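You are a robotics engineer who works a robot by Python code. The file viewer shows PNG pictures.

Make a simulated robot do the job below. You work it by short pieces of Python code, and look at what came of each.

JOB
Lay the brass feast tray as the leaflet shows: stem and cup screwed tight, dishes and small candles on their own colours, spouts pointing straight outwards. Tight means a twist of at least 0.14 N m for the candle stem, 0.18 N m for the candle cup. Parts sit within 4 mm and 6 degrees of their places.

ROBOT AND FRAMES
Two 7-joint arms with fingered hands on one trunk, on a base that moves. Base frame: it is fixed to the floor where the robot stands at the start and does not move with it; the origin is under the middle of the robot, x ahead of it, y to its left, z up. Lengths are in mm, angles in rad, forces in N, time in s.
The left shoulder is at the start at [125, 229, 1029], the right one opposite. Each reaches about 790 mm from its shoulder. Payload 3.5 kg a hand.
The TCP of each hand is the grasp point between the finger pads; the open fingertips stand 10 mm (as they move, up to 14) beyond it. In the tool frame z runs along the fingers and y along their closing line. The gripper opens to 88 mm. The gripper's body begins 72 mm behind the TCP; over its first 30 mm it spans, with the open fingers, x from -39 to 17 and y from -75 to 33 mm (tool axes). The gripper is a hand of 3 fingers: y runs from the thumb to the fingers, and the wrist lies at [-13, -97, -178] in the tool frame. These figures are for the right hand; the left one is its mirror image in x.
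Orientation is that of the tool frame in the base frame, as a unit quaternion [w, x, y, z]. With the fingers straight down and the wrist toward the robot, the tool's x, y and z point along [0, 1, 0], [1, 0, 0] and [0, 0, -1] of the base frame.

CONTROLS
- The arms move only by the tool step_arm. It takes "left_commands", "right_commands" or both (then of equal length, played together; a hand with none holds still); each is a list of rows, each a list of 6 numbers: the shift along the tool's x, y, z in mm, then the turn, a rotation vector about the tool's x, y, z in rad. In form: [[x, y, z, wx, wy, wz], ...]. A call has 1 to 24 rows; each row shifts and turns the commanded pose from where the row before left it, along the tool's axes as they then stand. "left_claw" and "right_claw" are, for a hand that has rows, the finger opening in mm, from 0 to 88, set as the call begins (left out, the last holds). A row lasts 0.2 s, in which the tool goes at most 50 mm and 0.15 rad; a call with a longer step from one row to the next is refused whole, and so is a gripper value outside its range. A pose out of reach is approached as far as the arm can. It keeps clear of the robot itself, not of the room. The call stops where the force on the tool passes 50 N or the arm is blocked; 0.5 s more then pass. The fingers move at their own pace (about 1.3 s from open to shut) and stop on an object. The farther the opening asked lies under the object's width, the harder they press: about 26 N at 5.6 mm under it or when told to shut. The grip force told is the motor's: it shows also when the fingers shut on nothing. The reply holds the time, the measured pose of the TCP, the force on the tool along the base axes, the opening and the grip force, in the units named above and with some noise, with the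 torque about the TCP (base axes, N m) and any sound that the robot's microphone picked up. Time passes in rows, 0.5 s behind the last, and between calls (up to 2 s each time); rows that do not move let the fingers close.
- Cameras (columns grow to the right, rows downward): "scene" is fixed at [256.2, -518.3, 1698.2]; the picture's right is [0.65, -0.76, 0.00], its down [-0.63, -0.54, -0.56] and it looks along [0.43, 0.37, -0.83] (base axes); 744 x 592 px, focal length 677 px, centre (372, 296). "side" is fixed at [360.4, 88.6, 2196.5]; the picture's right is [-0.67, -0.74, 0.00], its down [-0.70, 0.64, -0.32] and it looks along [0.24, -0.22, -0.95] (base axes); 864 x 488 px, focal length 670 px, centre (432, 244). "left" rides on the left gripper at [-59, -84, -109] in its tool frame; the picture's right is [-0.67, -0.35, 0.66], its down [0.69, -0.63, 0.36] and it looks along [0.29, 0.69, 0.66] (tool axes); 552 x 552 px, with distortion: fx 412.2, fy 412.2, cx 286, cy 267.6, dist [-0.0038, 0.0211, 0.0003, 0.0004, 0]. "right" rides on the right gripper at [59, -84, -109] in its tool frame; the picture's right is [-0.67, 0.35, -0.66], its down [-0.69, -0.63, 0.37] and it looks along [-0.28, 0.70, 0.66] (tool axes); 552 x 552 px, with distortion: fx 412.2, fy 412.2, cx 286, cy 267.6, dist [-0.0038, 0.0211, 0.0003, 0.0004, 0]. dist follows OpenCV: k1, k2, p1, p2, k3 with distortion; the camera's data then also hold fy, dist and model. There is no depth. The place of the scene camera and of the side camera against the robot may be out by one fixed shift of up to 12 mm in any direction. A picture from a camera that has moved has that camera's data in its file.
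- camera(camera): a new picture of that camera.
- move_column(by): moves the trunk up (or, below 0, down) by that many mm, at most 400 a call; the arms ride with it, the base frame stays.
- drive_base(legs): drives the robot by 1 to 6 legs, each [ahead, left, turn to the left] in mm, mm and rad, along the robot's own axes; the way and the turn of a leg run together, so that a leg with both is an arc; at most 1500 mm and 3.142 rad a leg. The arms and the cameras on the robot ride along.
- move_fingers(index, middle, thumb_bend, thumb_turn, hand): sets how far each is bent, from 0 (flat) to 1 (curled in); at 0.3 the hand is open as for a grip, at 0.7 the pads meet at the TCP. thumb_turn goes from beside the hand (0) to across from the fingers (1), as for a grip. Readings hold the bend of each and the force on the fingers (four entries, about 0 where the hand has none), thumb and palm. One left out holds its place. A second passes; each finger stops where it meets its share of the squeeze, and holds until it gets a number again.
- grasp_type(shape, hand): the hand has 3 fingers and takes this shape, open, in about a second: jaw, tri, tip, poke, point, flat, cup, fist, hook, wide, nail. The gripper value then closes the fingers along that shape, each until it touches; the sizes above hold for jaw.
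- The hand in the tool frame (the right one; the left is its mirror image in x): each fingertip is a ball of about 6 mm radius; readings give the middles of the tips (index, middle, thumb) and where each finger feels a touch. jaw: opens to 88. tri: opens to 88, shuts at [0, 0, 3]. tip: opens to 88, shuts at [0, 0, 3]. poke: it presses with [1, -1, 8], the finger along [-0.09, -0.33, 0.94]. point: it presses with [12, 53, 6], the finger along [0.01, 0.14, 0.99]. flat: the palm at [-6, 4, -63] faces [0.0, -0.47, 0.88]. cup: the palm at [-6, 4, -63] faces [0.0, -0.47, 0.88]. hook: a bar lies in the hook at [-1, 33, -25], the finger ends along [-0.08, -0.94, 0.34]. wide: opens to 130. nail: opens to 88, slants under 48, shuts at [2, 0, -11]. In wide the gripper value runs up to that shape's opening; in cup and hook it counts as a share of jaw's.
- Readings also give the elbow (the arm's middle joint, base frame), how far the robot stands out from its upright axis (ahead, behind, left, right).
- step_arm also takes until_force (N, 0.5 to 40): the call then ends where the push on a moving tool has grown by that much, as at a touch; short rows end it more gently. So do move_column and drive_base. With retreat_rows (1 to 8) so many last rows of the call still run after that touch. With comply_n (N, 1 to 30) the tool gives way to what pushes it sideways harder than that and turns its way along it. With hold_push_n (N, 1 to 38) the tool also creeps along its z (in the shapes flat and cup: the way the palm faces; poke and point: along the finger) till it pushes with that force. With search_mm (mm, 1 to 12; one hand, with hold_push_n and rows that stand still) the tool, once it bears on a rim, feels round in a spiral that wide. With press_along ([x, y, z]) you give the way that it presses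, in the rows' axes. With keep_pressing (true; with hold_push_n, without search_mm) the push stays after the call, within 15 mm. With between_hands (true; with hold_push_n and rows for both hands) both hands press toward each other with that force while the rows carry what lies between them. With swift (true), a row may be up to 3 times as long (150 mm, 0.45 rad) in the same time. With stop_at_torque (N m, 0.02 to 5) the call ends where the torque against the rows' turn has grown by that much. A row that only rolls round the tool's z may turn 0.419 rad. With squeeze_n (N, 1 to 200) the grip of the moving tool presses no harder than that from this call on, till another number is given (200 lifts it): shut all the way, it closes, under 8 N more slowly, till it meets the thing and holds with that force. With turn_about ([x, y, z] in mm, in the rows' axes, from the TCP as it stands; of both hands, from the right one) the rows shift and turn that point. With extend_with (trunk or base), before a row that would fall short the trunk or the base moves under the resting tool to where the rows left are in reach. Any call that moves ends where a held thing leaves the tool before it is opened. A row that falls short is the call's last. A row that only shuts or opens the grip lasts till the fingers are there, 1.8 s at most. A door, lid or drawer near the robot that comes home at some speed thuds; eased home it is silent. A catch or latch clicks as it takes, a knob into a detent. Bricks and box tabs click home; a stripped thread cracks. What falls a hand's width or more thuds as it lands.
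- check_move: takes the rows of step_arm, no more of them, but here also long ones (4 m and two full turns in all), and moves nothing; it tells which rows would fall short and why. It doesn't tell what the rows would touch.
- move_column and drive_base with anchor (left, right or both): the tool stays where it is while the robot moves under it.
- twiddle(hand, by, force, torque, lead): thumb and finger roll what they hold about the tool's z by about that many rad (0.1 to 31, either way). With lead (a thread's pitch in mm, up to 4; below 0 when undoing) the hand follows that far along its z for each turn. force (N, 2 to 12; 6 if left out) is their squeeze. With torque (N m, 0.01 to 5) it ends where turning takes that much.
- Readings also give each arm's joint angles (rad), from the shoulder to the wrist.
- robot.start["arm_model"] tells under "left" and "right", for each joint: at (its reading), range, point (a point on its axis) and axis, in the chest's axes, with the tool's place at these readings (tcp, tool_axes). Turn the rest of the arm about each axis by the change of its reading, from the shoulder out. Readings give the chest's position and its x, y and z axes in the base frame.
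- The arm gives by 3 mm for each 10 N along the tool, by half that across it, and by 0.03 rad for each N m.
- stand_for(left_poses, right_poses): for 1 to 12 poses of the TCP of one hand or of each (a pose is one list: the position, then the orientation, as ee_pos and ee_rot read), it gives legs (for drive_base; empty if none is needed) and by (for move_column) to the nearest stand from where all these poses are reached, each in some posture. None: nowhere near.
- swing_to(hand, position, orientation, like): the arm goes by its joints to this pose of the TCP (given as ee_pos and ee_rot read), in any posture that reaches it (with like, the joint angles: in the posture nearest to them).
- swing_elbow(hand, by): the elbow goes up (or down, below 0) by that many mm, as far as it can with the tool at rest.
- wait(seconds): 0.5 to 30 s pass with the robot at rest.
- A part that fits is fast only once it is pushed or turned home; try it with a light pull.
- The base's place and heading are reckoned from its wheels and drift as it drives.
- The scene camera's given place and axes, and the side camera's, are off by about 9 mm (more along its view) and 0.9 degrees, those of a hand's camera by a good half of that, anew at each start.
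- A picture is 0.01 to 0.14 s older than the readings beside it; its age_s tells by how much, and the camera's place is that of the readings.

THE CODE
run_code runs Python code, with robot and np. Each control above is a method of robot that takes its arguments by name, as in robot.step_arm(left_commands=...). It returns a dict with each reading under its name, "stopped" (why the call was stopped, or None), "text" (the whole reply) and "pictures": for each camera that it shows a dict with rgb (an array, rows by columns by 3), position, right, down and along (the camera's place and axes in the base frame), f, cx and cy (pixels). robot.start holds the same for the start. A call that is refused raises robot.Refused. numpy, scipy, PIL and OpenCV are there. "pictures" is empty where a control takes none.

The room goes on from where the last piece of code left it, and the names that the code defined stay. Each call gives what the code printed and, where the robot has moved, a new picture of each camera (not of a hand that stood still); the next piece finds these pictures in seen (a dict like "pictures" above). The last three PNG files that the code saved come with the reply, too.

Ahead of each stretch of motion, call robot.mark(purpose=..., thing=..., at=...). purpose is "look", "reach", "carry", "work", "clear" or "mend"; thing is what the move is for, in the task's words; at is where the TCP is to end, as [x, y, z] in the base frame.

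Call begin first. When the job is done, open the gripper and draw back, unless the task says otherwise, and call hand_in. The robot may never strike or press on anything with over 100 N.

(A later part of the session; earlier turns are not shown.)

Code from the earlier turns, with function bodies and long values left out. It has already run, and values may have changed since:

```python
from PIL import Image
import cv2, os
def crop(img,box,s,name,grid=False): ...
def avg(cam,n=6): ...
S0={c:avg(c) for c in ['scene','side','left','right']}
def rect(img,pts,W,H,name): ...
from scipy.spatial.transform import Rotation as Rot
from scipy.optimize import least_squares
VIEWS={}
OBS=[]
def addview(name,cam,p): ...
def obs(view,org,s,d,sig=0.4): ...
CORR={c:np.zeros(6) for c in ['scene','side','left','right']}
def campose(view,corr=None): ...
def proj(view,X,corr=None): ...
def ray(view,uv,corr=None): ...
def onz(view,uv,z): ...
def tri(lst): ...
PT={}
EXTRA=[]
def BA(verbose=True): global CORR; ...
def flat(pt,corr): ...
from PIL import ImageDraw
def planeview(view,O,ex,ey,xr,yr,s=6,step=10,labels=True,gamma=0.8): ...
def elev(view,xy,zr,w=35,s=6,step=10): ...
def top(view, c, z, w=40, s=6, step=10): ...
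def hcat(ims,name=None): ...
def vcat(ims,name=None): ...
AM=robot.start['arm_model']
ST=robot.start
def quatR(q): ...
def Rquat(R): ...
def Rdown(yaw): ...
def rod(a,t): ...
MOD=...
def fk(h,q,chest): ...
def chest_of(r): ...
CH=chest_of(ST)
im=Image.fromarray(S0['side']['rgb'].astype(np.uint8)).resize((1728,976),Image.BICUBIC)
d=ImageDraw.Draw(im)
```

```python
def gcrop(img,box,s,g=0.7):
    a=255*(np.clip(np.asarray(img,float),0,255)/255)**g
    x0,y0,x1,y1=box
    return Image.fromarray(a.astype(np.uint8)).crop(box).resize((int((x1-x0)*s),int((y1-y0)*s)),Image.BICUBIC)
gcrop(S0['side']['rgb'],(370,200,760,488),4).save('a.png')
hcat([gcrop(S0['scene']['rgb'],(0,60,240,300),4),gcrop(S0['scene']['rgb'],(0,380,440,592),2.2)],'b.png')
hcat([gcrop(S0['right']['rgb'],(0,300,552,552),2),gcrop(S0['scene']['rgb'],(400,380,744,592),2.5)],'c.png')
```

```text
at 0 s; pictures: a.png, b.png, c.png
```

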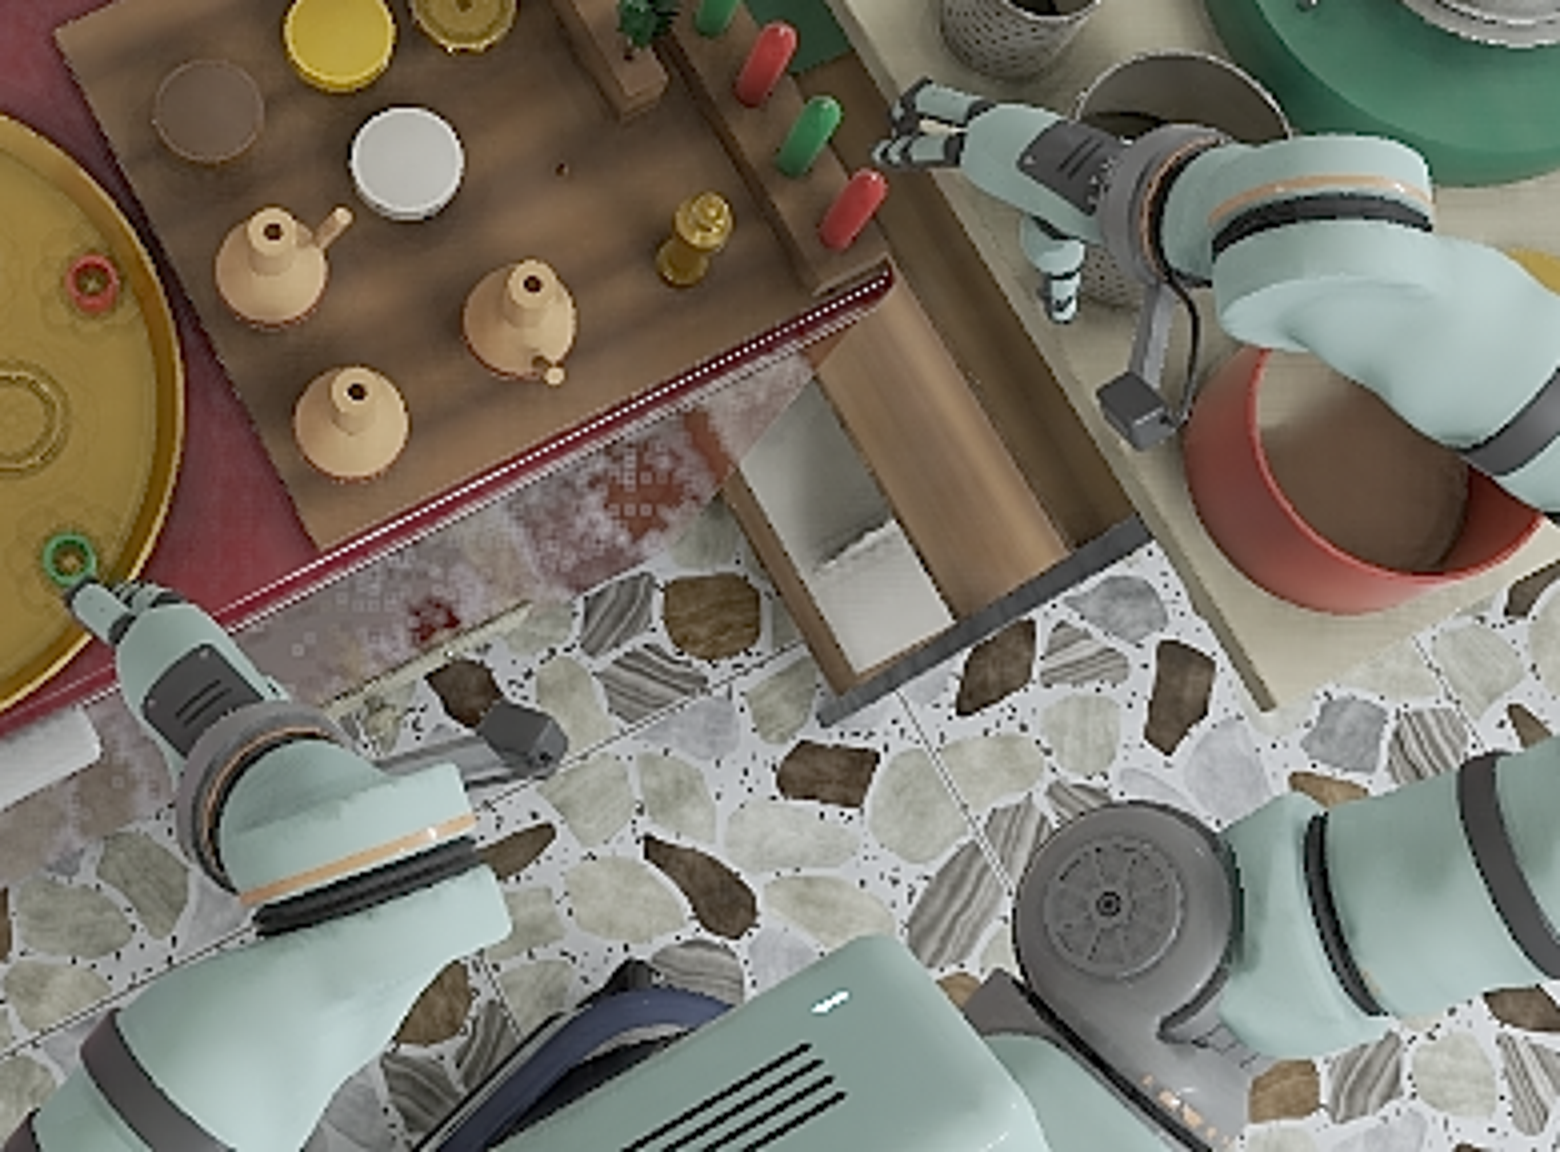

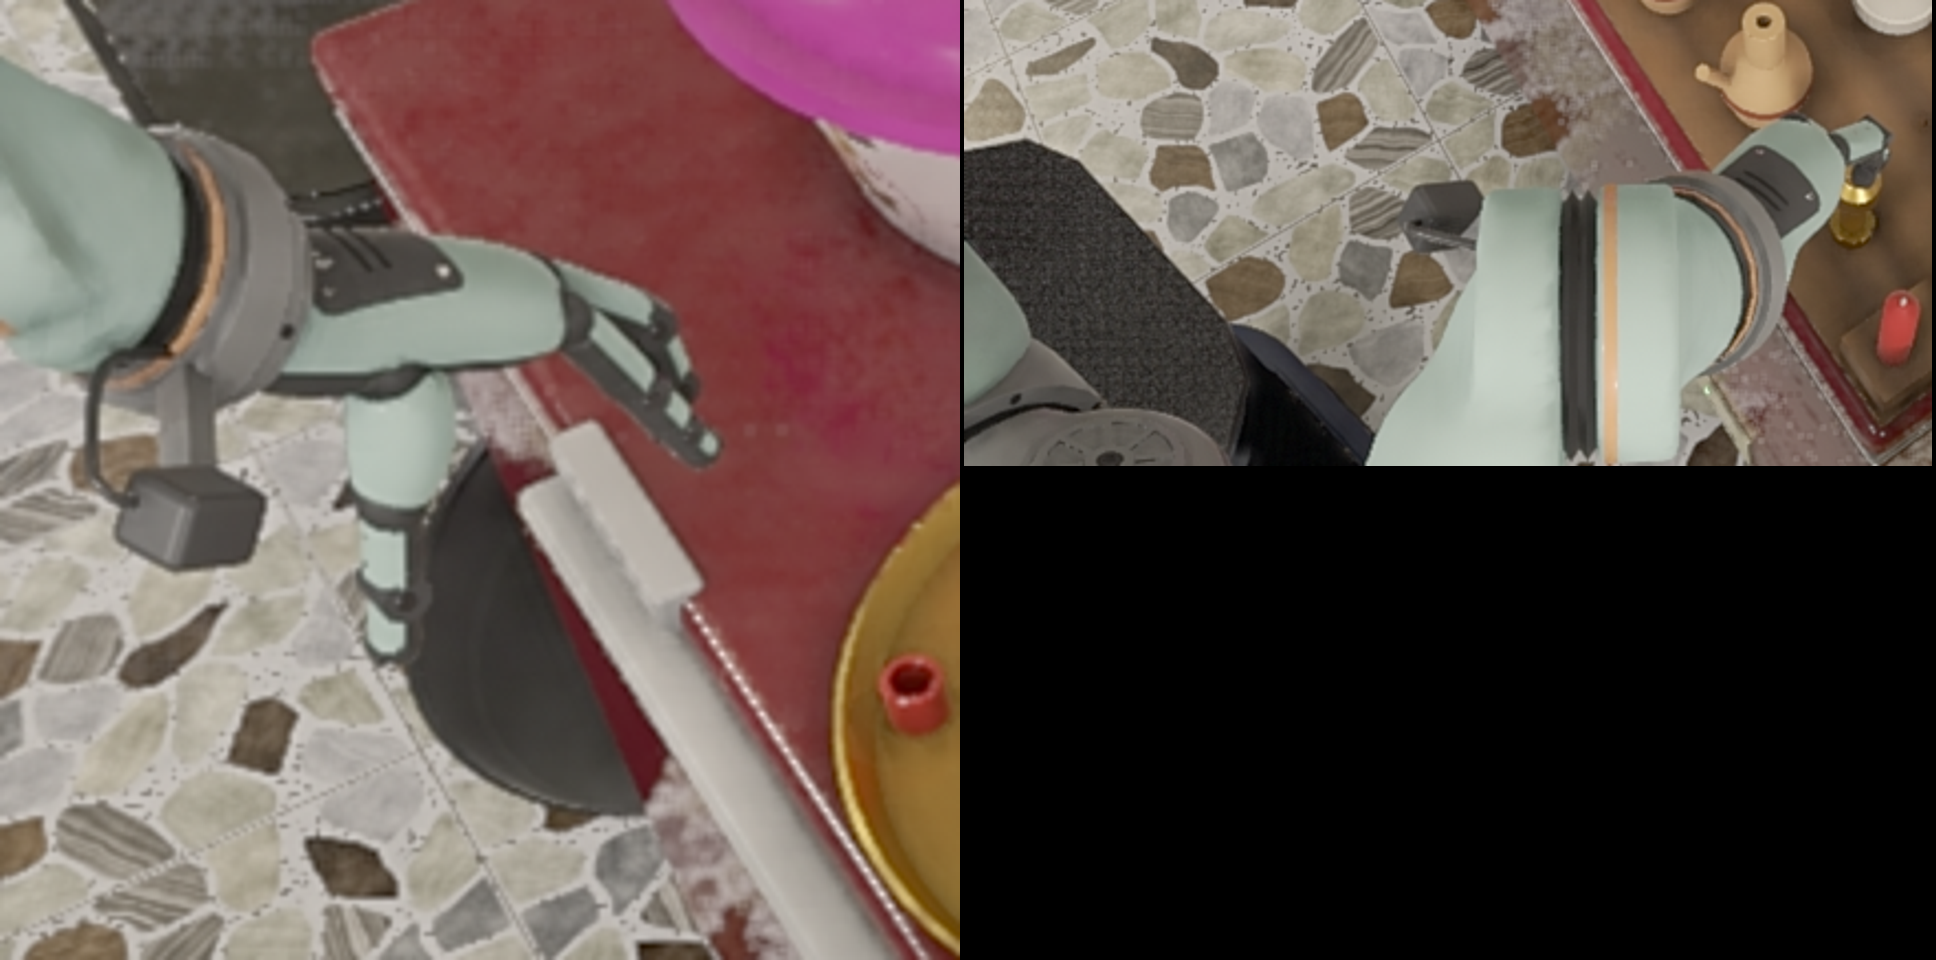

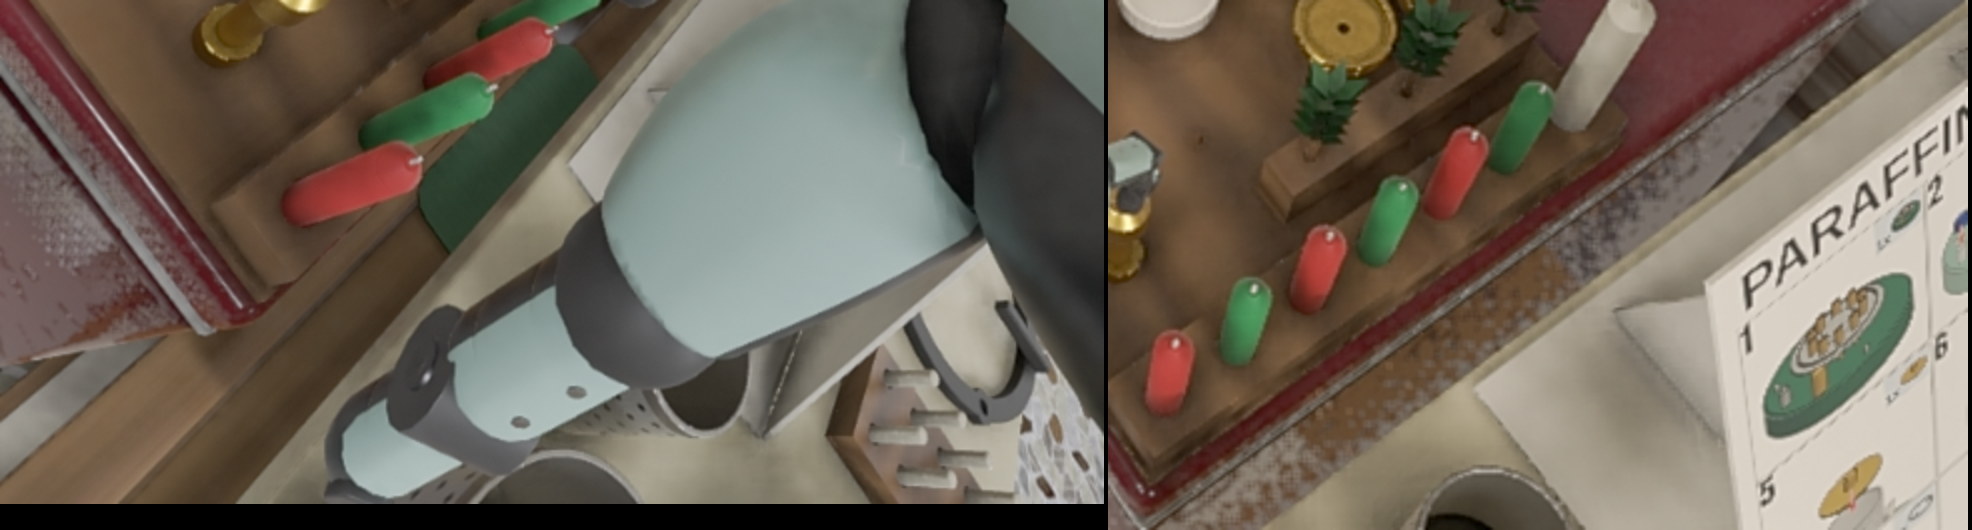

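```python
def seg(a,b,ra,rb,n): 
    a=np.array(a,float);b=np.array(b,float); return [list(a+(b-a)*t)+[ra+(rb-ra)*t] for t in np.linspace(0,1,n)]
def handmodel(op,h='right'):
    y=op/2+6; k=(88-op)/88; S=[]
    for x,xk in((5,6),(-9,-15)):
        pip=[(x+xk)/2,50-16*k,-36+5*k]
        S+=seg([xk,28,-64],pip,9,8,4)+seg(pip,[x,y,3],8,6.3,7)
    mid=[0,-45+14*k,-38+3*k]
    S+=seg([0,-30,-80],[0,-40+7*k,-58],18,16,3)+seg(mid,[0,-y,2],10,6.5,7)
    for x in(-24,-11,2): S+=seg([x,-35,-108],[x*0.75+2,20,-72],15,13,6)
    ax=np.array([0,.6,.8]); u=np.array([1,0,0]); v=np.cross(ax,u)
    for c in ([-13,-50,-116],[-13,-62,-132]):
        for a in np.arange(0,6.28,0.5236): S.append(list(np.array(c)+27*(np.cos(a)*u+np.sin(a)*v))+[12])
    S.append([-13,-78,-153,40]); S.append([-13,-97,-178,58])
    S+=seg([20,-62,-130],[62,-92,-122],8,8,4); S.append([64,-94,-119,23])
    S=np.array(S)
    if h=='left': S[:,0]*=-1
    return S
def drawhand(view,pos,R,h,op,box,s):
    V=VIEWS[view]; im=gcrop(V['rgb'],box,s); d=ImageDraw.Draw(im); cp,cR=campose(view)
    for x,y,z,r in handmodel(op,h):
        X=np.array(pos)+R@[x,y,z]; u=(proj(view,X)-box[:2])*s; rr=r*V['f']/((X-cp)@cR[:,2])*s
        d.ellipse([u[0]-rr,u[1]-rr,u[0]+rr,u[1]+rr],outline='red')
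    return im
hcat([drawhand('scene0',ST['left_ee_pos'],quatR(ST['left_ee_rot']),'left',88,(0,60,200,260),4),drawhand('side0',ST['right_ee_pos'],quatR(ST['right_ee_rot']),'right',88,(580,200,760,330),5)],'a.png')
```

```text
at 0 s; pictures: a.png
```

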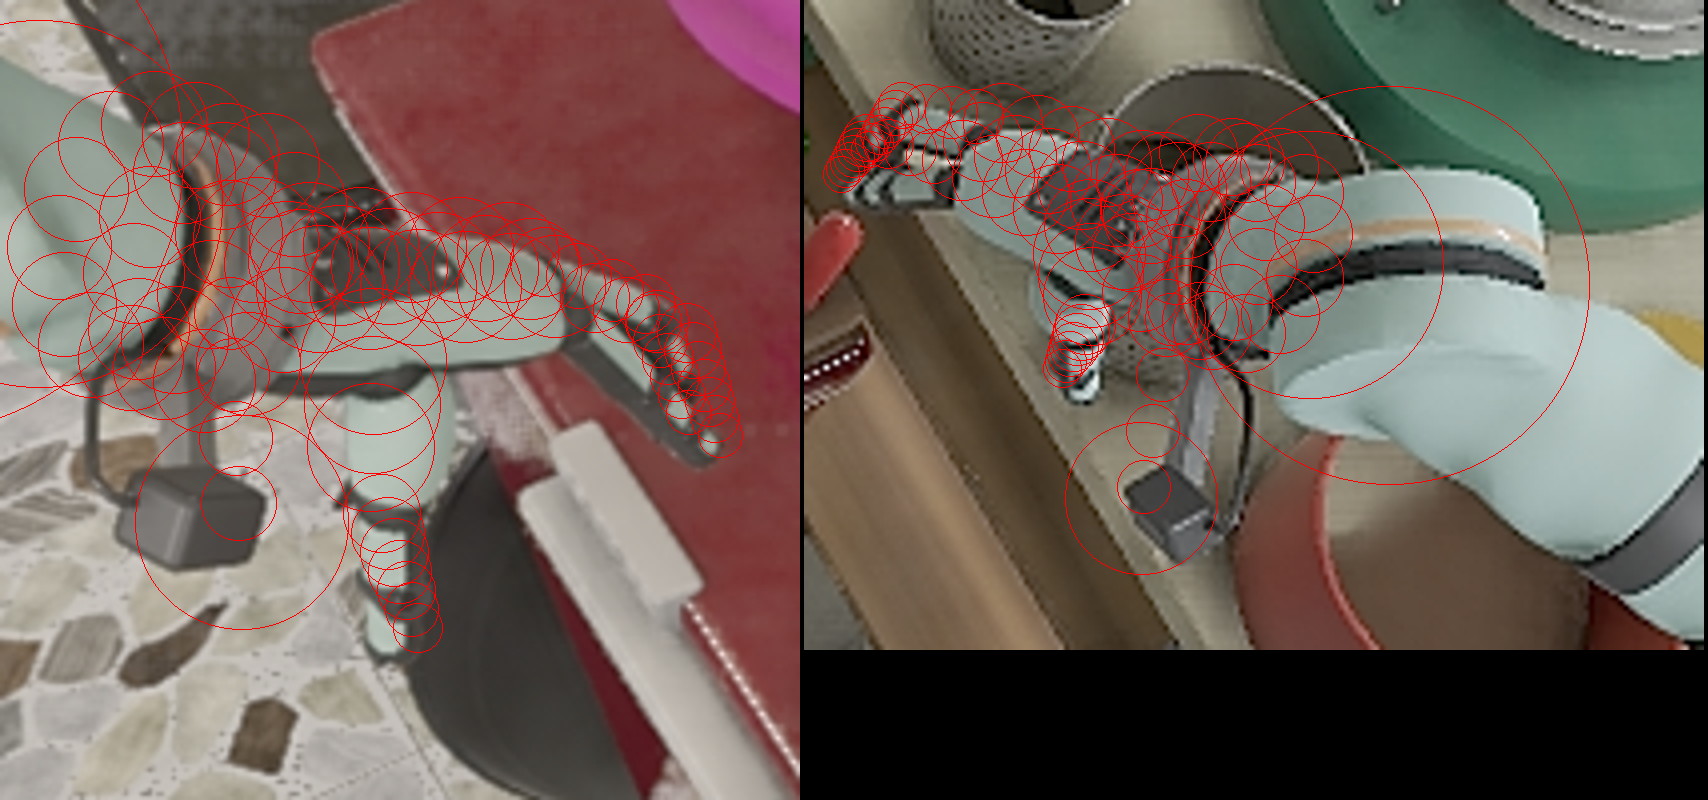

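```python
def tipsW(r,h): return np.array(r[h+'_ee_pos'])+np.array(r[h+'_fingertips'])@quatR(r[h+'_ee_rot']).T
def tipview(view,X,w=14,s=12,rad=6):
    V=VIEWS[view]; u=proj(view,X); x0,y0=int(u[0]-w),int(u[1]-w); cp,cR=campose(view)
    im=gcrop(V['rgb'],(x0,y0,x0+2*w,y0+2*w),s,0.6); d=ImageDraw.Draw(im); c=(u-[x0,y0])*s; rr=rad*V['f']/((X-cp)@cR[:,2])*s
    d.ellipse([c[0]-rr,c[1]-rr,c[0]+rr,c[1]+rr],outline='red'); d.text((2,2),f'{view} {x0},{y0} s{s}',fill='yellow'); return im
rs=[robot.camera(camera='side') for i in range(8)]
RM={k:np.mean([r[k] for r in rs],0) for k in ['left_ee_pos','left_ee_rot','left_fingertips','right_ee_pos','right_ee_rot','right_fingertips']} if 'left_ee_pos' in rs[0] else ST
print(rs[0].keys()); print(RM if RM is not ST else '')
L=tipsW(RM,'left');Rr=tipsW(RM,'right')
vcat([hcat([tipview('scene0',L[0]),tipview('scene0',L[2]),tipview('side0',Rr[0]),tipview('side0',Rr[2])]),
      hcat([tipview('right0',Rr[0],42,4),tipview('right0',Rr[2],42,4),tipview('left0',L[0],42,4),tipview('left0',L[2],42,4)])],'a.png')
```

```text
dict_keys(['stopped', 'text', 'taken', 'pictures'])
at 0 s; pictures: a.png
```

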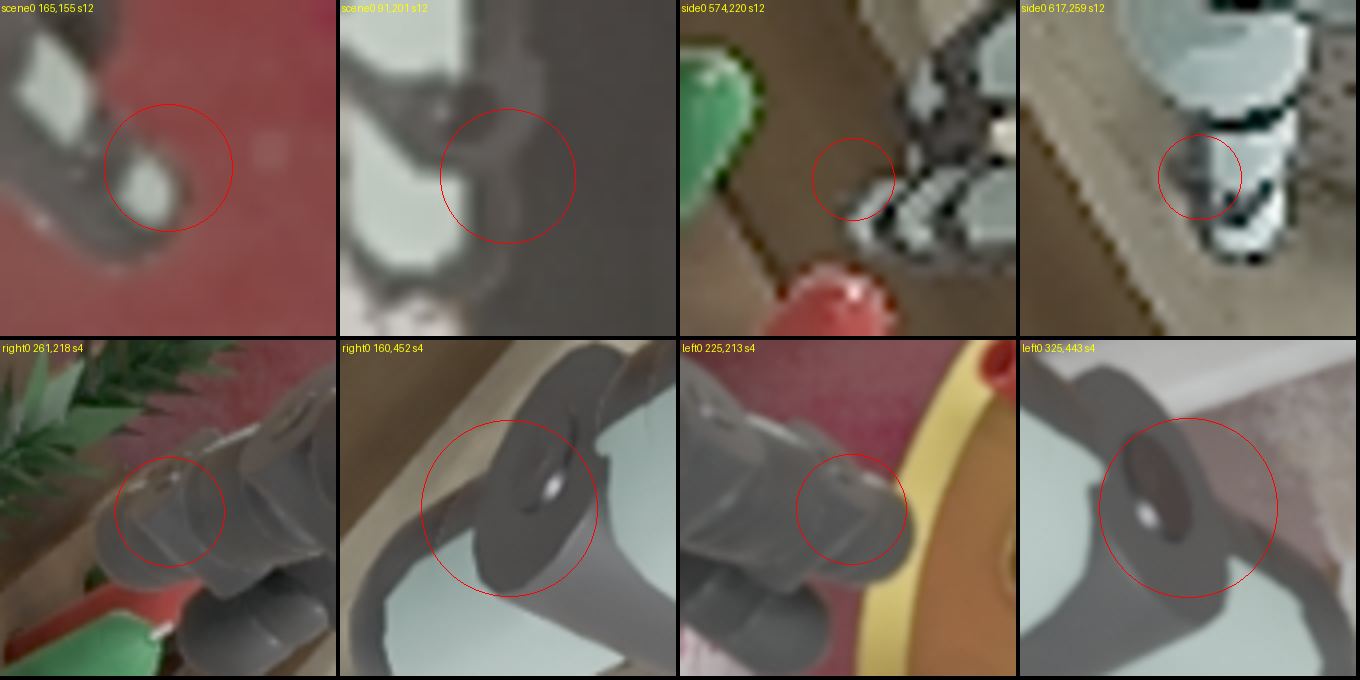

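```python
# obstacles: name -> list of (x,y,r,z0,z1) upright cylinders
SH=dict(stem=[(13,0,13),(8,0,102),(14,62,90),(3,102,115)],pan=[(28,0,16)],cup=[(15,0,35)],dish=[(29,0,27)],jug=[(28,0,55),(12,0,105)],
        sprig=[(3,0,120),(16,70,137)],big=[(11,0,147)],cand=[(9,0,110),(1,110,116)])
def kind(n):
    if n in('stem','pan','cup','big'): return n
    return {'d':'dish','j':'jug','s':'sprig','c':'cand'}[n[0]]
LOC={n:np.array([PT[n][0],PT[n][1],833.]) for n in ['stem','pan','cup','dB','dW','dY','jA','jB','jP','s1','s2','s3','big','c1','c2','c3','c4','c5','c6']}
SPO={'jA':-104.8,'jB':156.3}
def cyls(loc,spo,skip=()):
    C=[];N=[]
    for n,p in loc.items():
        if n in skip: continue
        for r,a,b in SH[kind(n)]: C.append([p[0],p[1],r,p[2]+a,p[2]+b]);N.append(n)
        if n in spo:
            a=np.radians(spo[n]); C.append([p[0]+36*np.cos(a),p[1]+36*np.sin(a),9,p[2]+40,p[2]+78]);N.append(n+'sp')
    for k in['G1','G2','G3','R1','R2','R3']: C.append([PT[k][0],PT[k][1],13,820,PT[k][2]]);N.append(k)
    for t in np.linspace(-.17,1.17,14):
        p=PT['s1']+(PT['s3']-PT['s1'])*t; C.append([p[0],p[1],14,820,p[2]]);N.append('srack')
    C.append([935,345,205,820,1075]);N.append('pot')
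    return np.array(C),N
def clear_sph(W,rad,C,N):
    dr=np.linalg.norm(W[:,None,:2]-C[None,:,:2],axis=2)-C[None,:,2]
    dz=np.maximum(C[None,:,3]-W[:,None,2],W[:,None,2]-C[None,:,4])
    d=np.where((dr>0)|(dz>0),np.hypot(np.maximum(dr,0),np.maximum(dz,0)),np.maximum(dr,dz))-rad[:,None]
    i,j=np.unravel_index(d.argmin(),d.shape); best=(d[i,j],N[j],i)
    a=PT['lBL'];e1=PT['lBR']-a;e2=PT['lTL']-a; l1=np.linalg.norm(e1);l2=np.linalg.norm(e2);e1=e1/l1;e2=e2/l2
    u=np.clip((W-a)@e1,0,l1);v=np.clip((W-a)@e2,0,l2); dl=np.linalg.norm(W-a-u[:,None]*e1-v[:,None]*e2,axis=1)-rad
    if dl.min()<best[0]: best=(dl.min(),'leaflet',dl.argmin())
    return best
def clear(pos,R,op,C,N,h='right'):
    S=handmodel(op,h); return clear_sph(np.asarray(pos)+S[:,:3]@R.T,S[:,3],C,N)
TC=np.mean([PT[k] for k in['G1','G2','G3','R1','R2','R3']],0)
def P3(k,z): return np.array([PT[k][0],PT[k][1],z])
plan=[('stem',P3('stud',847),74,45),('pan',P3('stud',940),12,68),('cup',P3('stud',953),25,48),('dB',P3('rB',830),20,72),('dW',P3('rW',830),20,72),('dY',P3('rY',830),20,72),
 ('jP',P3('rP',830),90,42),('jB',P3('rYB',830),90,42),('jA',P3('rWY',830),90,42),('s1',P3('rP',895),100,44),('s2',P3('rYB',895),100,44),('s3',P3('rWY',895),100,44),('big',P3('stud',963),115,40),
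 ('c1',P3('R1',830),90,34),('c2',P3('G2',830),90,34),('c3',P3('R3',830),90,34),('c4',P3('G1',830),90,34),('c5',P3('R2',830),90,34),('c6',P3('G3',830),90,34)]
loc={k:v.copy() for k,v in LOC.items()}; spo=dict(SPO)
yaws=np.arange(-90,136,15)
print('            ',' '.join('%4d'%y for y in yaws))
for n,tg,gh,op in plan:
    C,N=cyls(loc,spo,[n])
    print('%4s pick   '%n,' '.join('%4d'%clear(loc[n]+[0,0,gh],Rdown(y),op,C,N)[0] for y in yaws))
    C,N=cyls(loc,spo,[n]+(['stem','pan','cup'] if n in('pan','cup','big') else []))
    print('     place  ',' '.join('%4d'%clear(tg+[0,0,gh],Rdown(y),op,C,N)[0] for y in yaws))
    loc[n]=tg
    if n=='jA':spo[n]=-135.3
    if n=='jB':spo[n]=104.6
```

```text
-90  -75  -60  -45  -30  -15    0   15   30   45   60   75   90  105  120  135
stem pick      19   17   20   28   38   41   42   37   29   23   21   23   21   23   30   31
     place     38   43   58   80  107  117  117  117  116  117  117  117  116  117  117  117
 pan pick      -9   -8   -4   -4   -9   -9  -18  -19  -20  -11  -17  -23  -18  -19  -19  -19
     place     38   43   58   80  107  130  128  128  124  121  120  119  122  128  128  128
 cup pick      -8   -8   -3    0   -2  -14  -19  -18  -19  -19  -16  -18  -15  -15  -16    8
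     place     42   46   61   82  109  138  141  132  127  124  124  123  125  130  138  140
  dB pick       2    4   11    8    6   12   14   11   19   18    9    5    5   11   20   16
     place    -47  -45  -31   -9   14    1  -10  -18  -25  -24  -11  -17   -9    4   18   21
  dW pick      -1   -1    4    5    0    0    0    4   11   11    5    4   -2  -21   -7  -10
     place    -25  -24  -12  -18   -9    3   17   20   21   20   24   32   26   26   25   28
  dY pick      47   41   40   31   15   16   33   21   14    7    4    0  -12  -20  -10  -12
     place     21   20   24   30   24   24   23   26   23   19   21   24   14    1  -10  -18
  jP pick      42   42   44   36   32   32   30   33   39   47   49   46   47   51   49   41
     place     20   22   27   22   17   15   17   23   30   39   48   56   46   36   26   18
  jB pick      81   88   84   77   70   64   60   58   58   57   60   65   72   74   72   58
     place    -12    0    9   12   19   29   39   44   42   36   27   21   15   13   15   21
  jA pick      86   91   96   99   93   88   84   81   80   80   79   79   81   84   89   94
     place     30   38   47   55   46   36   25   17   12   12   10   12   19   29   38   44
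  s1 pick       1    3   11    5   -1    0   -3    0    9   13    7    4    6   12   19   10
     place     41   36   41   45   41   40   41   46   52   53   53   53   53   53   47   41
  s2 pick       7    7    6    5    0    0   -2    1   10    8    7   11   10    9   13   10
     place     17   22   36   37   42   48   53   53   53   53   50   44   40   38   40   44
  s3 pick      -7   -8    0    9   18   24   27   21   16    7    0   -5   -5    0    8   16
     place     50   53   53   53   53   52   46   40   37   38   36   37   42   48   53   53
 big pick      32   25   19   12    8    6    8   13   19   26   32   34   27   21   14    9
     place     58   57   58   59   58   58   57   58   59   58   59   58   57   57   56   56
  c1 pick      23   17    8    0   -6   -5   -6   -4    4   13   20   26   27   20   12    4
     place    -39  -50  -49  -35  -13   -3  -19  -18  -19  -15   -9   -2   -3   10   30   47
  c2 pick      23   17    9    0   -6   -5   -6   -4    3   12   19   26   28   21   13    5
     place    -19  -14  -18  -17    0    0    7   20   23   38   29   22   19   20   18   20
  c3 pick      22   16    8    0   -6   -5   -6   -4    3   12   19   26   27   20   12    4
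     place     45   42   33   26   21   20   19   19   24   29   33   33   20   -3  -19  -18
  c4 pick      24   17    9    0   -5   -4   -6   -4    4   13   20   27   28   21   13    5
     place    -59  -59  -55  -27    2    1  -10  -17  -19  -14  -18  -18   -4    0    6   -3
  c5 pick      23   16    8    0   -6   -5   -6   -5    3   12   19   26   27   20   12    4
     place    -18  -14   -7   -3   -2   11   31   48   47   42   33   26   20   20   18   19
  c6 pick      43   44   45   47   50   50   47   45   43   42   42   42   42   41   42   43
     place     23   35   29   23   19   20   18   20   27   30   33   29   16    0  -10  -17
at 0 s; pictures: none, as the robot has not moved
```

```python
def maskpink(img):
    a=img.astype(float); return ((a[...,0]>110)&(a[...,2]>70)&(a[...,0]>1.9*a[...,1])&(a[...,2]>1.5*a[...,1])&(a[...,2]>0.55*a[...,0])).astype(np.uint8)
E={}
for v in['scene0','side0']:
    m=maskpink(VIEWS[v]['rgb']); cs,_=cv2.findContours(m,cv2.RETR_EXTERNAL,cv2.CHAIN_APPROX_NONE); c=max(cs,key=len)[:,0,:]+.5
    E[v]=c[(c[:,0]>3)&(c[:,1]>30)][::4]
def f(x): return np.concatenate([[np.linalg.norm(onz(v,u,x[2])[:2]-x[:2])-x[3] for u in E[v]] for v in E])
s=least_squares(f,[930,340,980,200],loss='soft_l1'); POT=s.x; print('pot rim',POT,np.median(abs(s.fun)))
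ims=[]
for v in['scene0','side0']:
    im=gcrop(VIEWS[v]['rgb'],(0,0,440,430),2); d=ImageDraw.Draw(im)
    for r,z in[(POT[3],POT[2]),(150,930),(120,827),(115,POT[2]+55)]:
        t=np.linspace(0,6.283,80); uv=proj(v,np.c_[POT[0]+r*np.cos(t),POT[1]+r*np.sin(t),z+0*t])*2; d.line([tuple(u) for u in uv],fill='yellow')
    ims.append(im)
hcat(ims,'a.png')
hcat([top('side0',[680,-370],850,90,5),top('scene0',[680,-370],850,90,5)],'b.png')
```

```text
pot rim [972.8 349.5 952.8 212. ] 0.7405887356908067
at 0 s; pictures: a.png, b.png
```

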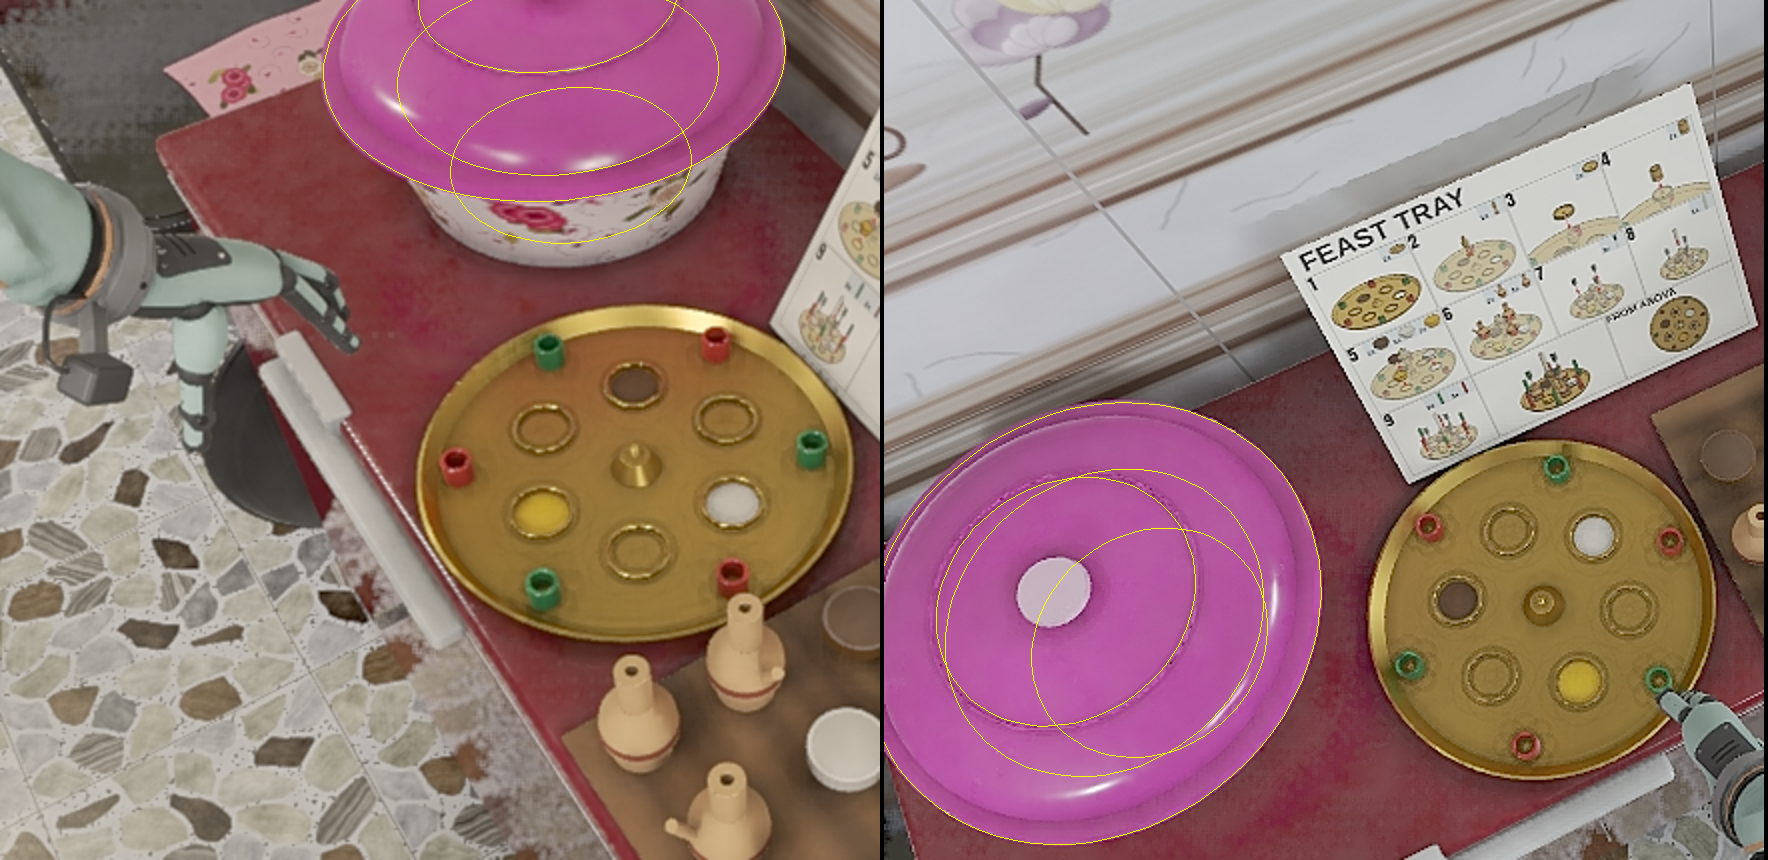

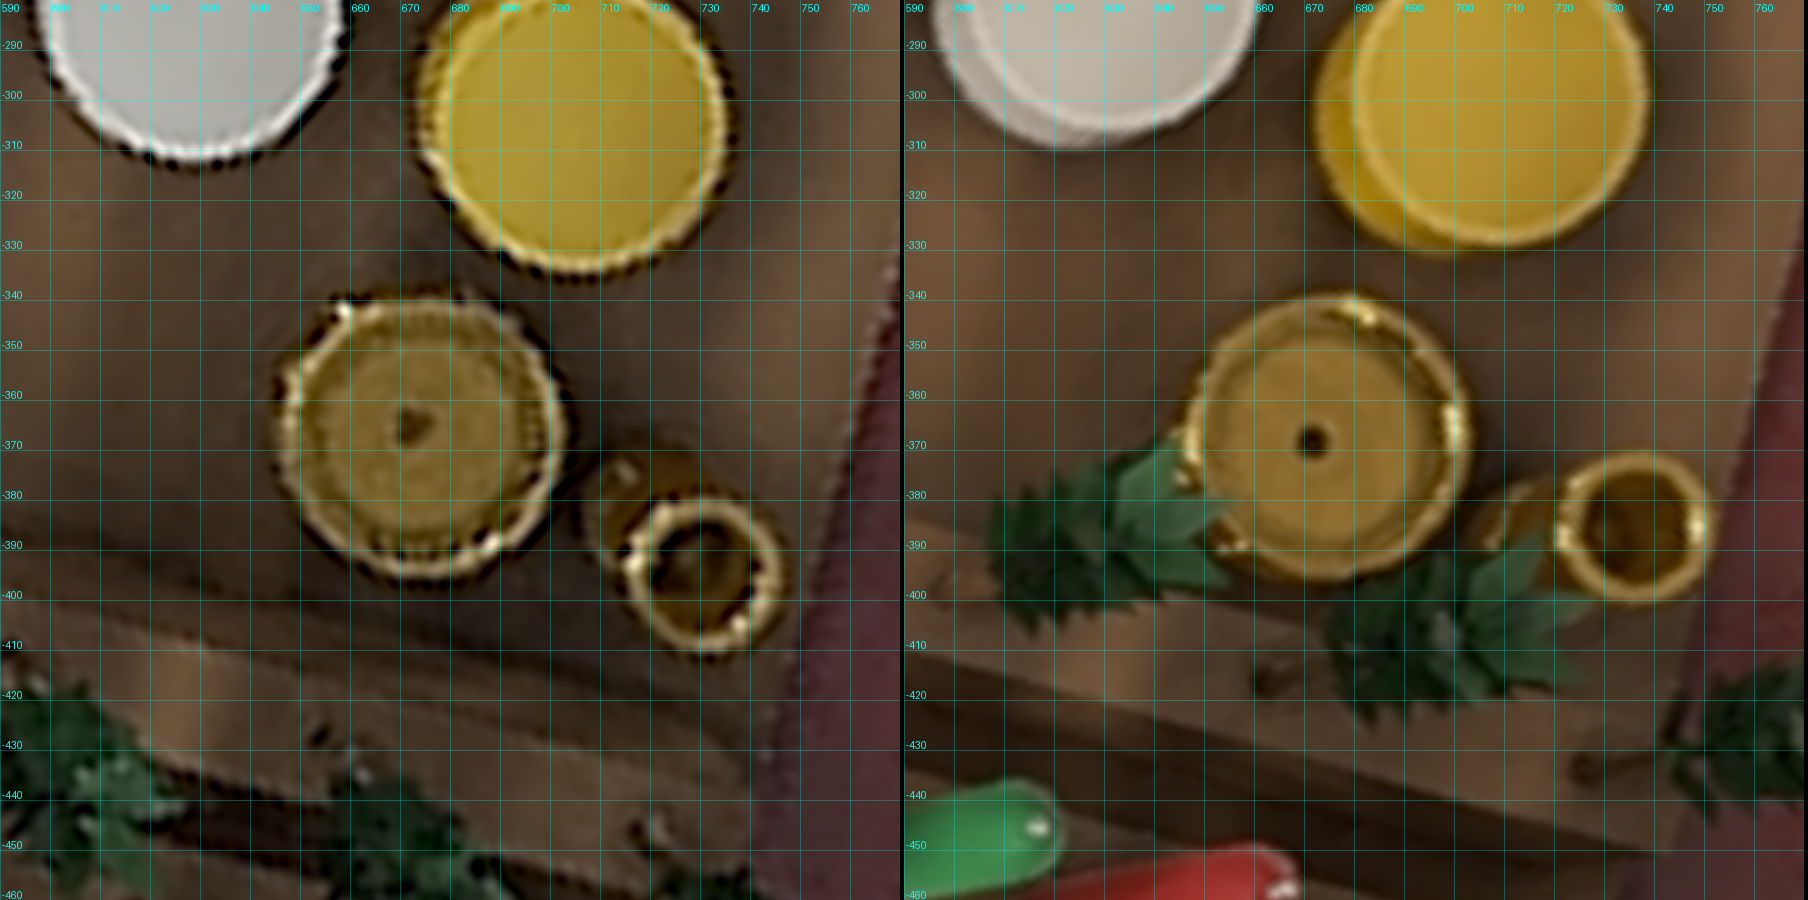

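```python
def cyls(loc,spo,skip=()):
    C=[];N=[]
    for n,p in loc.items():
        if n in skip: continue
        for r,a,b in SH[kind(n)]: C.append([p[0],p[1],r,p[2]+a,p[2]+b]);N.append(n)
        if n in spo:
            a=np.radians(spo[n]); C.append([p[0]+36*np.cos(a),p[1]+36*np.sin(a),9,p[2]+40,p[2]+78]);N.append(n+'sp')
    for k in['G1','G2','G3','R1','R2','R3']: C.append([PT[k][0],PT[k][1],13,820,PT[k][2]]);N.append(k)
    for t in np.linspace(-.15,1.15,24):
        p=PT['s1']+(PT['s3']-PT['s1'])*t; C.append([p[0],p[1],13,820,p[2]]);N.append('srack')
    for r,z in[(214,962),(195,990),(160,1005),(115,1018),(40,1055)]: C.append([POT[0],POT[1],r,820,z]);N.append('pot')
    return np.array(C),N
SH['pan']=[(27.5,0,16)]
def scan(pos,op,C,N,yaws,h='right',tx=0,ty=0):
    out=[]
    for y in yaws:
        c=clear(pos,Rdown(y)@Rot.from_rotvec(np.radians([tx,ty,0])).as_matrix(),op,C,N,h); out.append('%d:%d(%s,%d)'%(y,c[0],c[1],c[2]))
    print(' '.join(out))
C,N=cyls(LOC,SPO,['pan','stem']); print('pan');
scan(LOC['pan']+[0,0,13],63,C,N,range(-75,50,8))
scan(LOC['pan']+[0,0,13],63,C,N,range(-75,50,8),ty=12);scan(LOC['pan']+[0,0,13],63,C,N,range(-75,50,8),ty=-12)
C,N=cyls(LOC,SPO,['pan','stem','cup']); print('cup')
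scan(LOC['cup']+[0,0,28],42,C,N,range(-91,10,8))
fin={n:tg for n,tg,_,_ in plan}; fsp={'jA':-135.3,'jB':104.6}
C,N=cyls(fin,fsp,['c1','c2','c3','c4','c5','c6'])
for k in['R1','G1']:
    print(k); scan(P3(k,928),32,C,N,range(-70,140,10)); scan(P3(k,928),32,C,N,range(-120,60,10),'left')
print(len(handmodel(40)))
```

```text
pan
-75:-7(srack,16) -67:-5(srack,16) -59:-2(srack,16) -51:0(cup,6) -43:-5(cup,6) -35:-7(cup,7) -27:-8(cup,7) -19:-7(cup,17) -11:-12(s1,69) -3:-14(s1,70) 5:-18(s1,70) 13:-19(s1,71) 21:-18(s2,56) 29:-20(s2,56) 37:-15(s2,56) 45:-11(s2,32)
-75:-10(srack,16) -67:-8(srack,16) -59:-8(s2,37) -51:-7(s2,37) -43:-6(s2,36) -35:-13(s1,56) -27:-15(s1,57) -19:-22(s1,69) -11:-24(s1,70) -3:-25(s1,71) 5:-23(s2,32) 13:-30(s2,32) 21:-22(s2,32) 29:-19(s2,38) 37:-17(s1,80) 45:-17(s2,50)
-75:-3(srack,16) -67:-1(srack,16) -59:0(cup,5) -51:-4(cup,6) -43:-8(cup,6) -35:-8(cup,6) -27:-8(cup,6) -19:-7(cup,18) -11:-8(cup,18) -3:-6(cup,18) 5:-3(s1,69) 13:-10(s1,70) 21:-15(s1,70) 29:-19(s1,71) 37:-18(s1,72) 45:-18(s2,57)
cup
-91:-9(s3,13) -83:-9(s3,13) -75:-9(s3,13) -67:-6(s3,12) -59:-3(s3,37) -51:-2(s3,37) -43:0(s3,37) -35:1(s3,36) -27:-2(s2,56) -19:-10(s2,57) -11:-13(s2,57) -3:-17(s2,58) 5:-18(s2,58)
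R1
-70:29(s1,37) -60:32(s1,37) -50:32(s1,35) -40:31(s1,34) -30:20(big,75) -20:4(big,75) -10:-9(big,75) 0:-19(big,75) 10:-20(big,75) 20:-14(s1,58) 30:-14(s1,58) 40:-16(s1,59) 50:-14(s1,60) 60:-9(s1,60) 70:-2(s1,61) 80:0(s1,80) 90:0(s1,80) 100:8(s1,80) 110:19(s1,80) 120:32(s1,80) 130:46(s1,80)
-120:17(s1,3) -110:19(s1,3) -100:23(s1,3) -90:28(s1,3) -80:35(s1,3) -70:35(s2,80) -60:24(s2,80) -50:20(s2,80) -40:21(big,80) -30:5(big,80) -20:-1(big,80) -10:4(big,80) 0:-2(big,75) 10:-14(big,75) 20:-20(big,75) 30:-18(big,75) 40:-11(s1,60) 50:-14(s1,60)
G1
-70:29(pot,80) -60:33(s2,36) -50:32(s2,34) -40:28(s2,33) -30:18(s2,56) -20:9(s2,56) -10:1(s2,57) 0:-7(s2,57) 10:-11(s2,58) 20:-14(s2,58) 30:-16(s2,59) 40:-14(s2,60) 50:-11(s2,60) 60:-18(big,75) 70:-20(big,75) 80:-13(big,75) 90:-1(big,75) 100:3(big,80) 110:-1(big,80) 120:6(big,80) 130:23(big,80)
-120:17(pot,25) -110:20(pot,25) -100:24(pot,25) -90:29(pot,25) -80:34(pot,25) -70:39(pot,24) -60:45(pot,24) -50:44(pot,13) -40:38(pot,13) -30:32(pot,14) -20:19(s2,80) -10:8(s2,80) 0:0(s2,80) 10:0(s2,80) 20:-2(s2,61) 30:-8(s2,60) 40:-14(s2,60) 50:-16(s2,59)
81
at 0 s; pictures: none, as the robot has not moved
```

```python
robot.mark(purpose="reach",thing="candle stem",at=[491,-352,907])
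LAST=dict(ST)
def show(r,h='right'):
    global LAST
    LAST.update({k:v for k,v in r.items() if k!='pictures'})
    print(r['text'])
r=robot.move_column(by=220,anchor='both'); show(r)
print('bucket',onz('scene0',(112,230),250),onz('scene0',(112,230),0),onz('scene0',(160,262),250),onz('scene0',(160,262),0))
```

```text
time_s: 4.0
left_ee_pos: [467.4, 10.6, 1155.2]
left_ee_rot: [-0.002, 0.707, 0.708, 0.0]
left_ft_force: [-0.4, 0.8, -1.1]
left_wrist_torque: [-0.01, 0.0, 0.0]
left_opening: 87.7
left_gripper_force: 0.0
left_shape: jaw
left_bend: [0.3, 0.3, 0.3, 0.97]
left_finger forces: [0.0, 0.0, 0.1, 0.0, 0.0, 0.0]
left_fingertips: [[-5.2, 48.5, 2.0], [8.7, 49.5, 3.4], [-0.6, -49.1, 0.3]]
left_joint angles: [1.955, 0.756, -1.541, 1.897, 1.751, -1.585, 2.101]
left_elbow: [311.6, 303.4, 1388.0]
right_ee_pos: [401.6, -380.6, 1081.6]
right_ee_rot: [-0.002, 0.707, 0.707, -0.001]
right_ft_force: [-0.2, -0.9, -0.7]
right_wrist_torque: [0.02, 0.0, 0.0]
right_opening: 87.8
right_gripper_force: 0.2
right_shape: jaw
right_bend: [0.3, 0.3, 0.3, 0.97]
right_finger forces: [0.0, 0.0, 0.1, 0.1, 0.0, 0.0]
right_fingertips: [[4.2, 48.8, 2.2], [-9.4, 49.5, 2.9], [0.0, -50.5, 1.3]]
right_joint angles: [0.62, 1.916, -0.707, 2.239, 1.494, -0.904, 1.122]
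right_elbow: [62.3, -524.0, 1343.9]
trunk travel left (down, up): [-320.0, 135.0]
robot x, y, heading: [2.5, 1.7, 0.004]
stands out: [531.0, 230.0, 361.0, 602.0]
chest position: [-12.6, -0.6, 1244.4]
chest axes: [[0.9987, 0.0001, -0.0518], [0.0, 1.0, 0.0013], [0.0518, -0.0013, 0.9987]]
bucket [679.7 833.6 250. ] [ 754.  1066.8    0. ] [696.2 643.3 250. ] [773.3 843.7  -0. ]
at 4 s; pictures: scene, side
```

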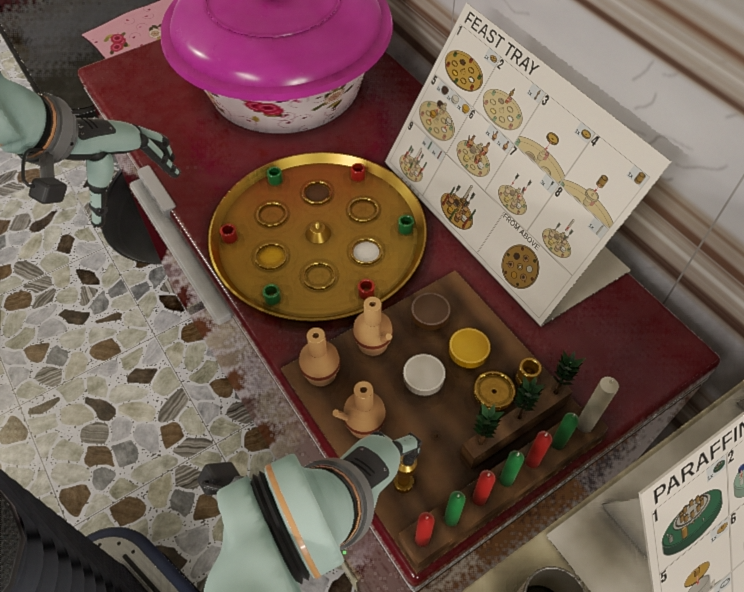

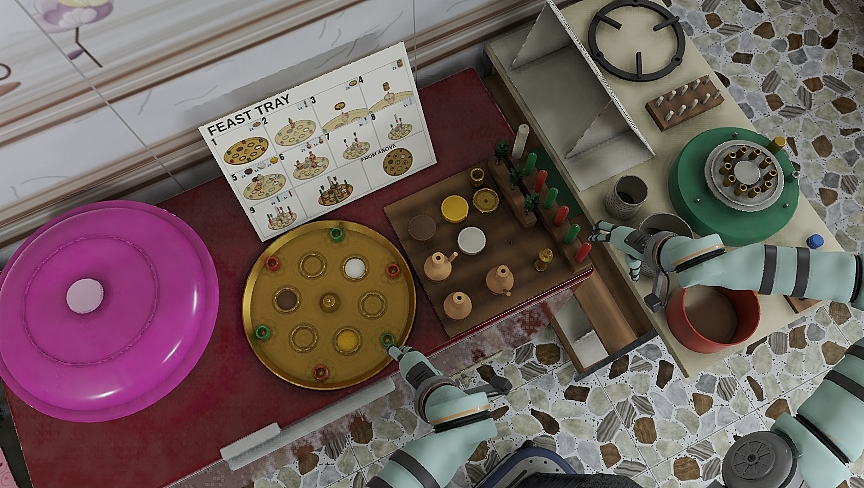

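```python
addview('scene1','scene',avg('scene',3)); addview('side1','side',avg('side',3))
hcat([planeview('side1',[0,0,0],[1,0,0],[0,1,0],(0,700),(-500,300),1.1,100),planeview('scene1',[0,0,0],[1,0,0],[0,1,0],(0,700),(-500,300),1.1,100)],'a.png')
hcat([planeview('side1',[0,0,200],[1,0,0],[0,1,0],(0,700),(-500,300),1.1,100),planeview('scene1',[0,0,200],[1,0,0],[0,1,0],(0,700),(-500,300),1.1,100)],'b.png')
CH1=chest_of(r)
def ik(h,pos,R,chest,q0,iters=60,qp=None):
    q=np.array(q0,float); lo,hi=MOD[h]['rng'].T+np.array([[.03],[-.03]])
    for it in range(iters):
        p,Rc,pts,axs=fk(h,q,chest)
        e=np.r_[(pos-p)/200,Rot.from_matrix(R@Rc.T).as_rotvec()]
        if np.abs(e).max()<2e-3: return q,True
        J=np.vstack([np.cross(axs,p-pts).T/200,axs.T])
        dq=J.T@np.linalg.solve(J@J.T+0.003*np.eye(6),e)
        act=((q<=lo)&(dq<0))|((q>=hi)&(dq>0))
        if act.any():
            J=J*(~act); dq=J.T@np.linalg.solve(J@J.T+0.003*np.eye(6),e)
        dq*=min(1,0.3/np.abs(dq).max()); q=np.clip(q+dq,lo,hi)
    return q,False
def chest_at(b,col):
    t=col/220; p=CH[0]*(1-t)+CH1[0]*t-np.array([2.5,1.7,0]); R=Rot.from_rotvec([0,0.333*(1-t)+0.052*t,0]).as_matrix()
    Z=Rot.from_rotvec([0,0,np.radians(b[2])]).as_matrix(); return Z@p+[b[0],b[1],0],Z@R
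for col in(0,110,220):
  for b in[(250,100,0),(280,200,0),(260,100,15),(280,150,-15)]:
    ch=chest_at(b,col); sh=fk('right',r['right_joint angles'],ch)[2][1]
    out=[]
    for nm,p,y in[('R1',P3('R1',928),-45),('G1',P3('G1',928),-45),('G2',P3('G2',928),30),('bigP',P3('big',950),-90),('bigP',P3('big',950),60),('cup',P3('cup',860),-38),('dB',P3('rB',850),-30),('bigT',P3('stud',1120),0),('stem',P3('stem',907),0)]:
        w=p+Rdown(y)@[-13,-97,-178]; out.append('%s %d'%(nm,np.linalg.norm(w-sh)))
    print(col,b,sh,*out)
```

```text
0 (250, 100, 0) [ 364.8 -141.4  996.5] R1 512 G1 501 G2 403 bigP 433 bigP 549 cup 342 dB 431 bigT 430 stem 242
0 (280, 200, 0) [394.8 -41.4 996.5] R1 442 G1 412 G2 387 bigP 478 bigP 618 cup 388 dB 350 bigT 386 stem 335
0 (260, 100, 15) [ 433.4 -103.5  996.5] R1 436 G1 430 G2 339 bigP 410 bigP 547 cup 317 dB 354 bigT 378 stem 279
0 (280, 150, -15) [ 328.4 -112.9  996.5] R1 530 G1 506 G2 439 bigP 477 bigP 592 cup 388 dB 444 bigT 445 stem 275
110 (250, 100, 0) [ 324.3 -141.  1121.3] R1 535 G1 517 G2 429 bigP 446 bigP 557 cup 383 dB 471 bigT 385 stem 237
110 (280, 200, 0) [ 354.3  -41.  1121.3] R1 466 G1 428 G2 410 bigP 488 bigP 623 cup 422 dB 396 bigT 332 stem 328
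110 (260, 100, 15) [ 394.1 -113.5 1121.3] R1 461 G1 449 G2 360 bigP 408 bigP 541 cup 344 dB 400 bigT 321 stem 254
110 (280, 150, -15) [ 289.4 -102.  1121.3] R1 549 G1 517 G2 465 bigP 497 bigP 610 cup 432 dB 480 bigT 401 stem 285
220 (250, 100, 0) [ 282.9 -140.5 1246.1] R1 588 G1 564 G2 490 bigP 495 bigP 596 cup 459 dB 542 bigT 383 stem 298
220 (280, 200, 0) [ 312.9  -40.5 1246.1] R1 524 G1 481 G2 472 bigP 531 bigP 656 cup 490 dB 475 bigT 326 stem 371
220 (260, 100, 15) [ 354.  -123.8 1246.1] R1 520 G1 504 G2 423 bigP 448 bigP 566 cup 415 dB 480 bigT 313 stem 293
220 (280, 150, -15) [ 249.5  -90.8 1246.1] R1 598 G1 559 G2 524 bigP 549 bigP 654 cup 508 dB 546 bigT 398 stem 349
at 4 s; pictures: a.png, b.png
```

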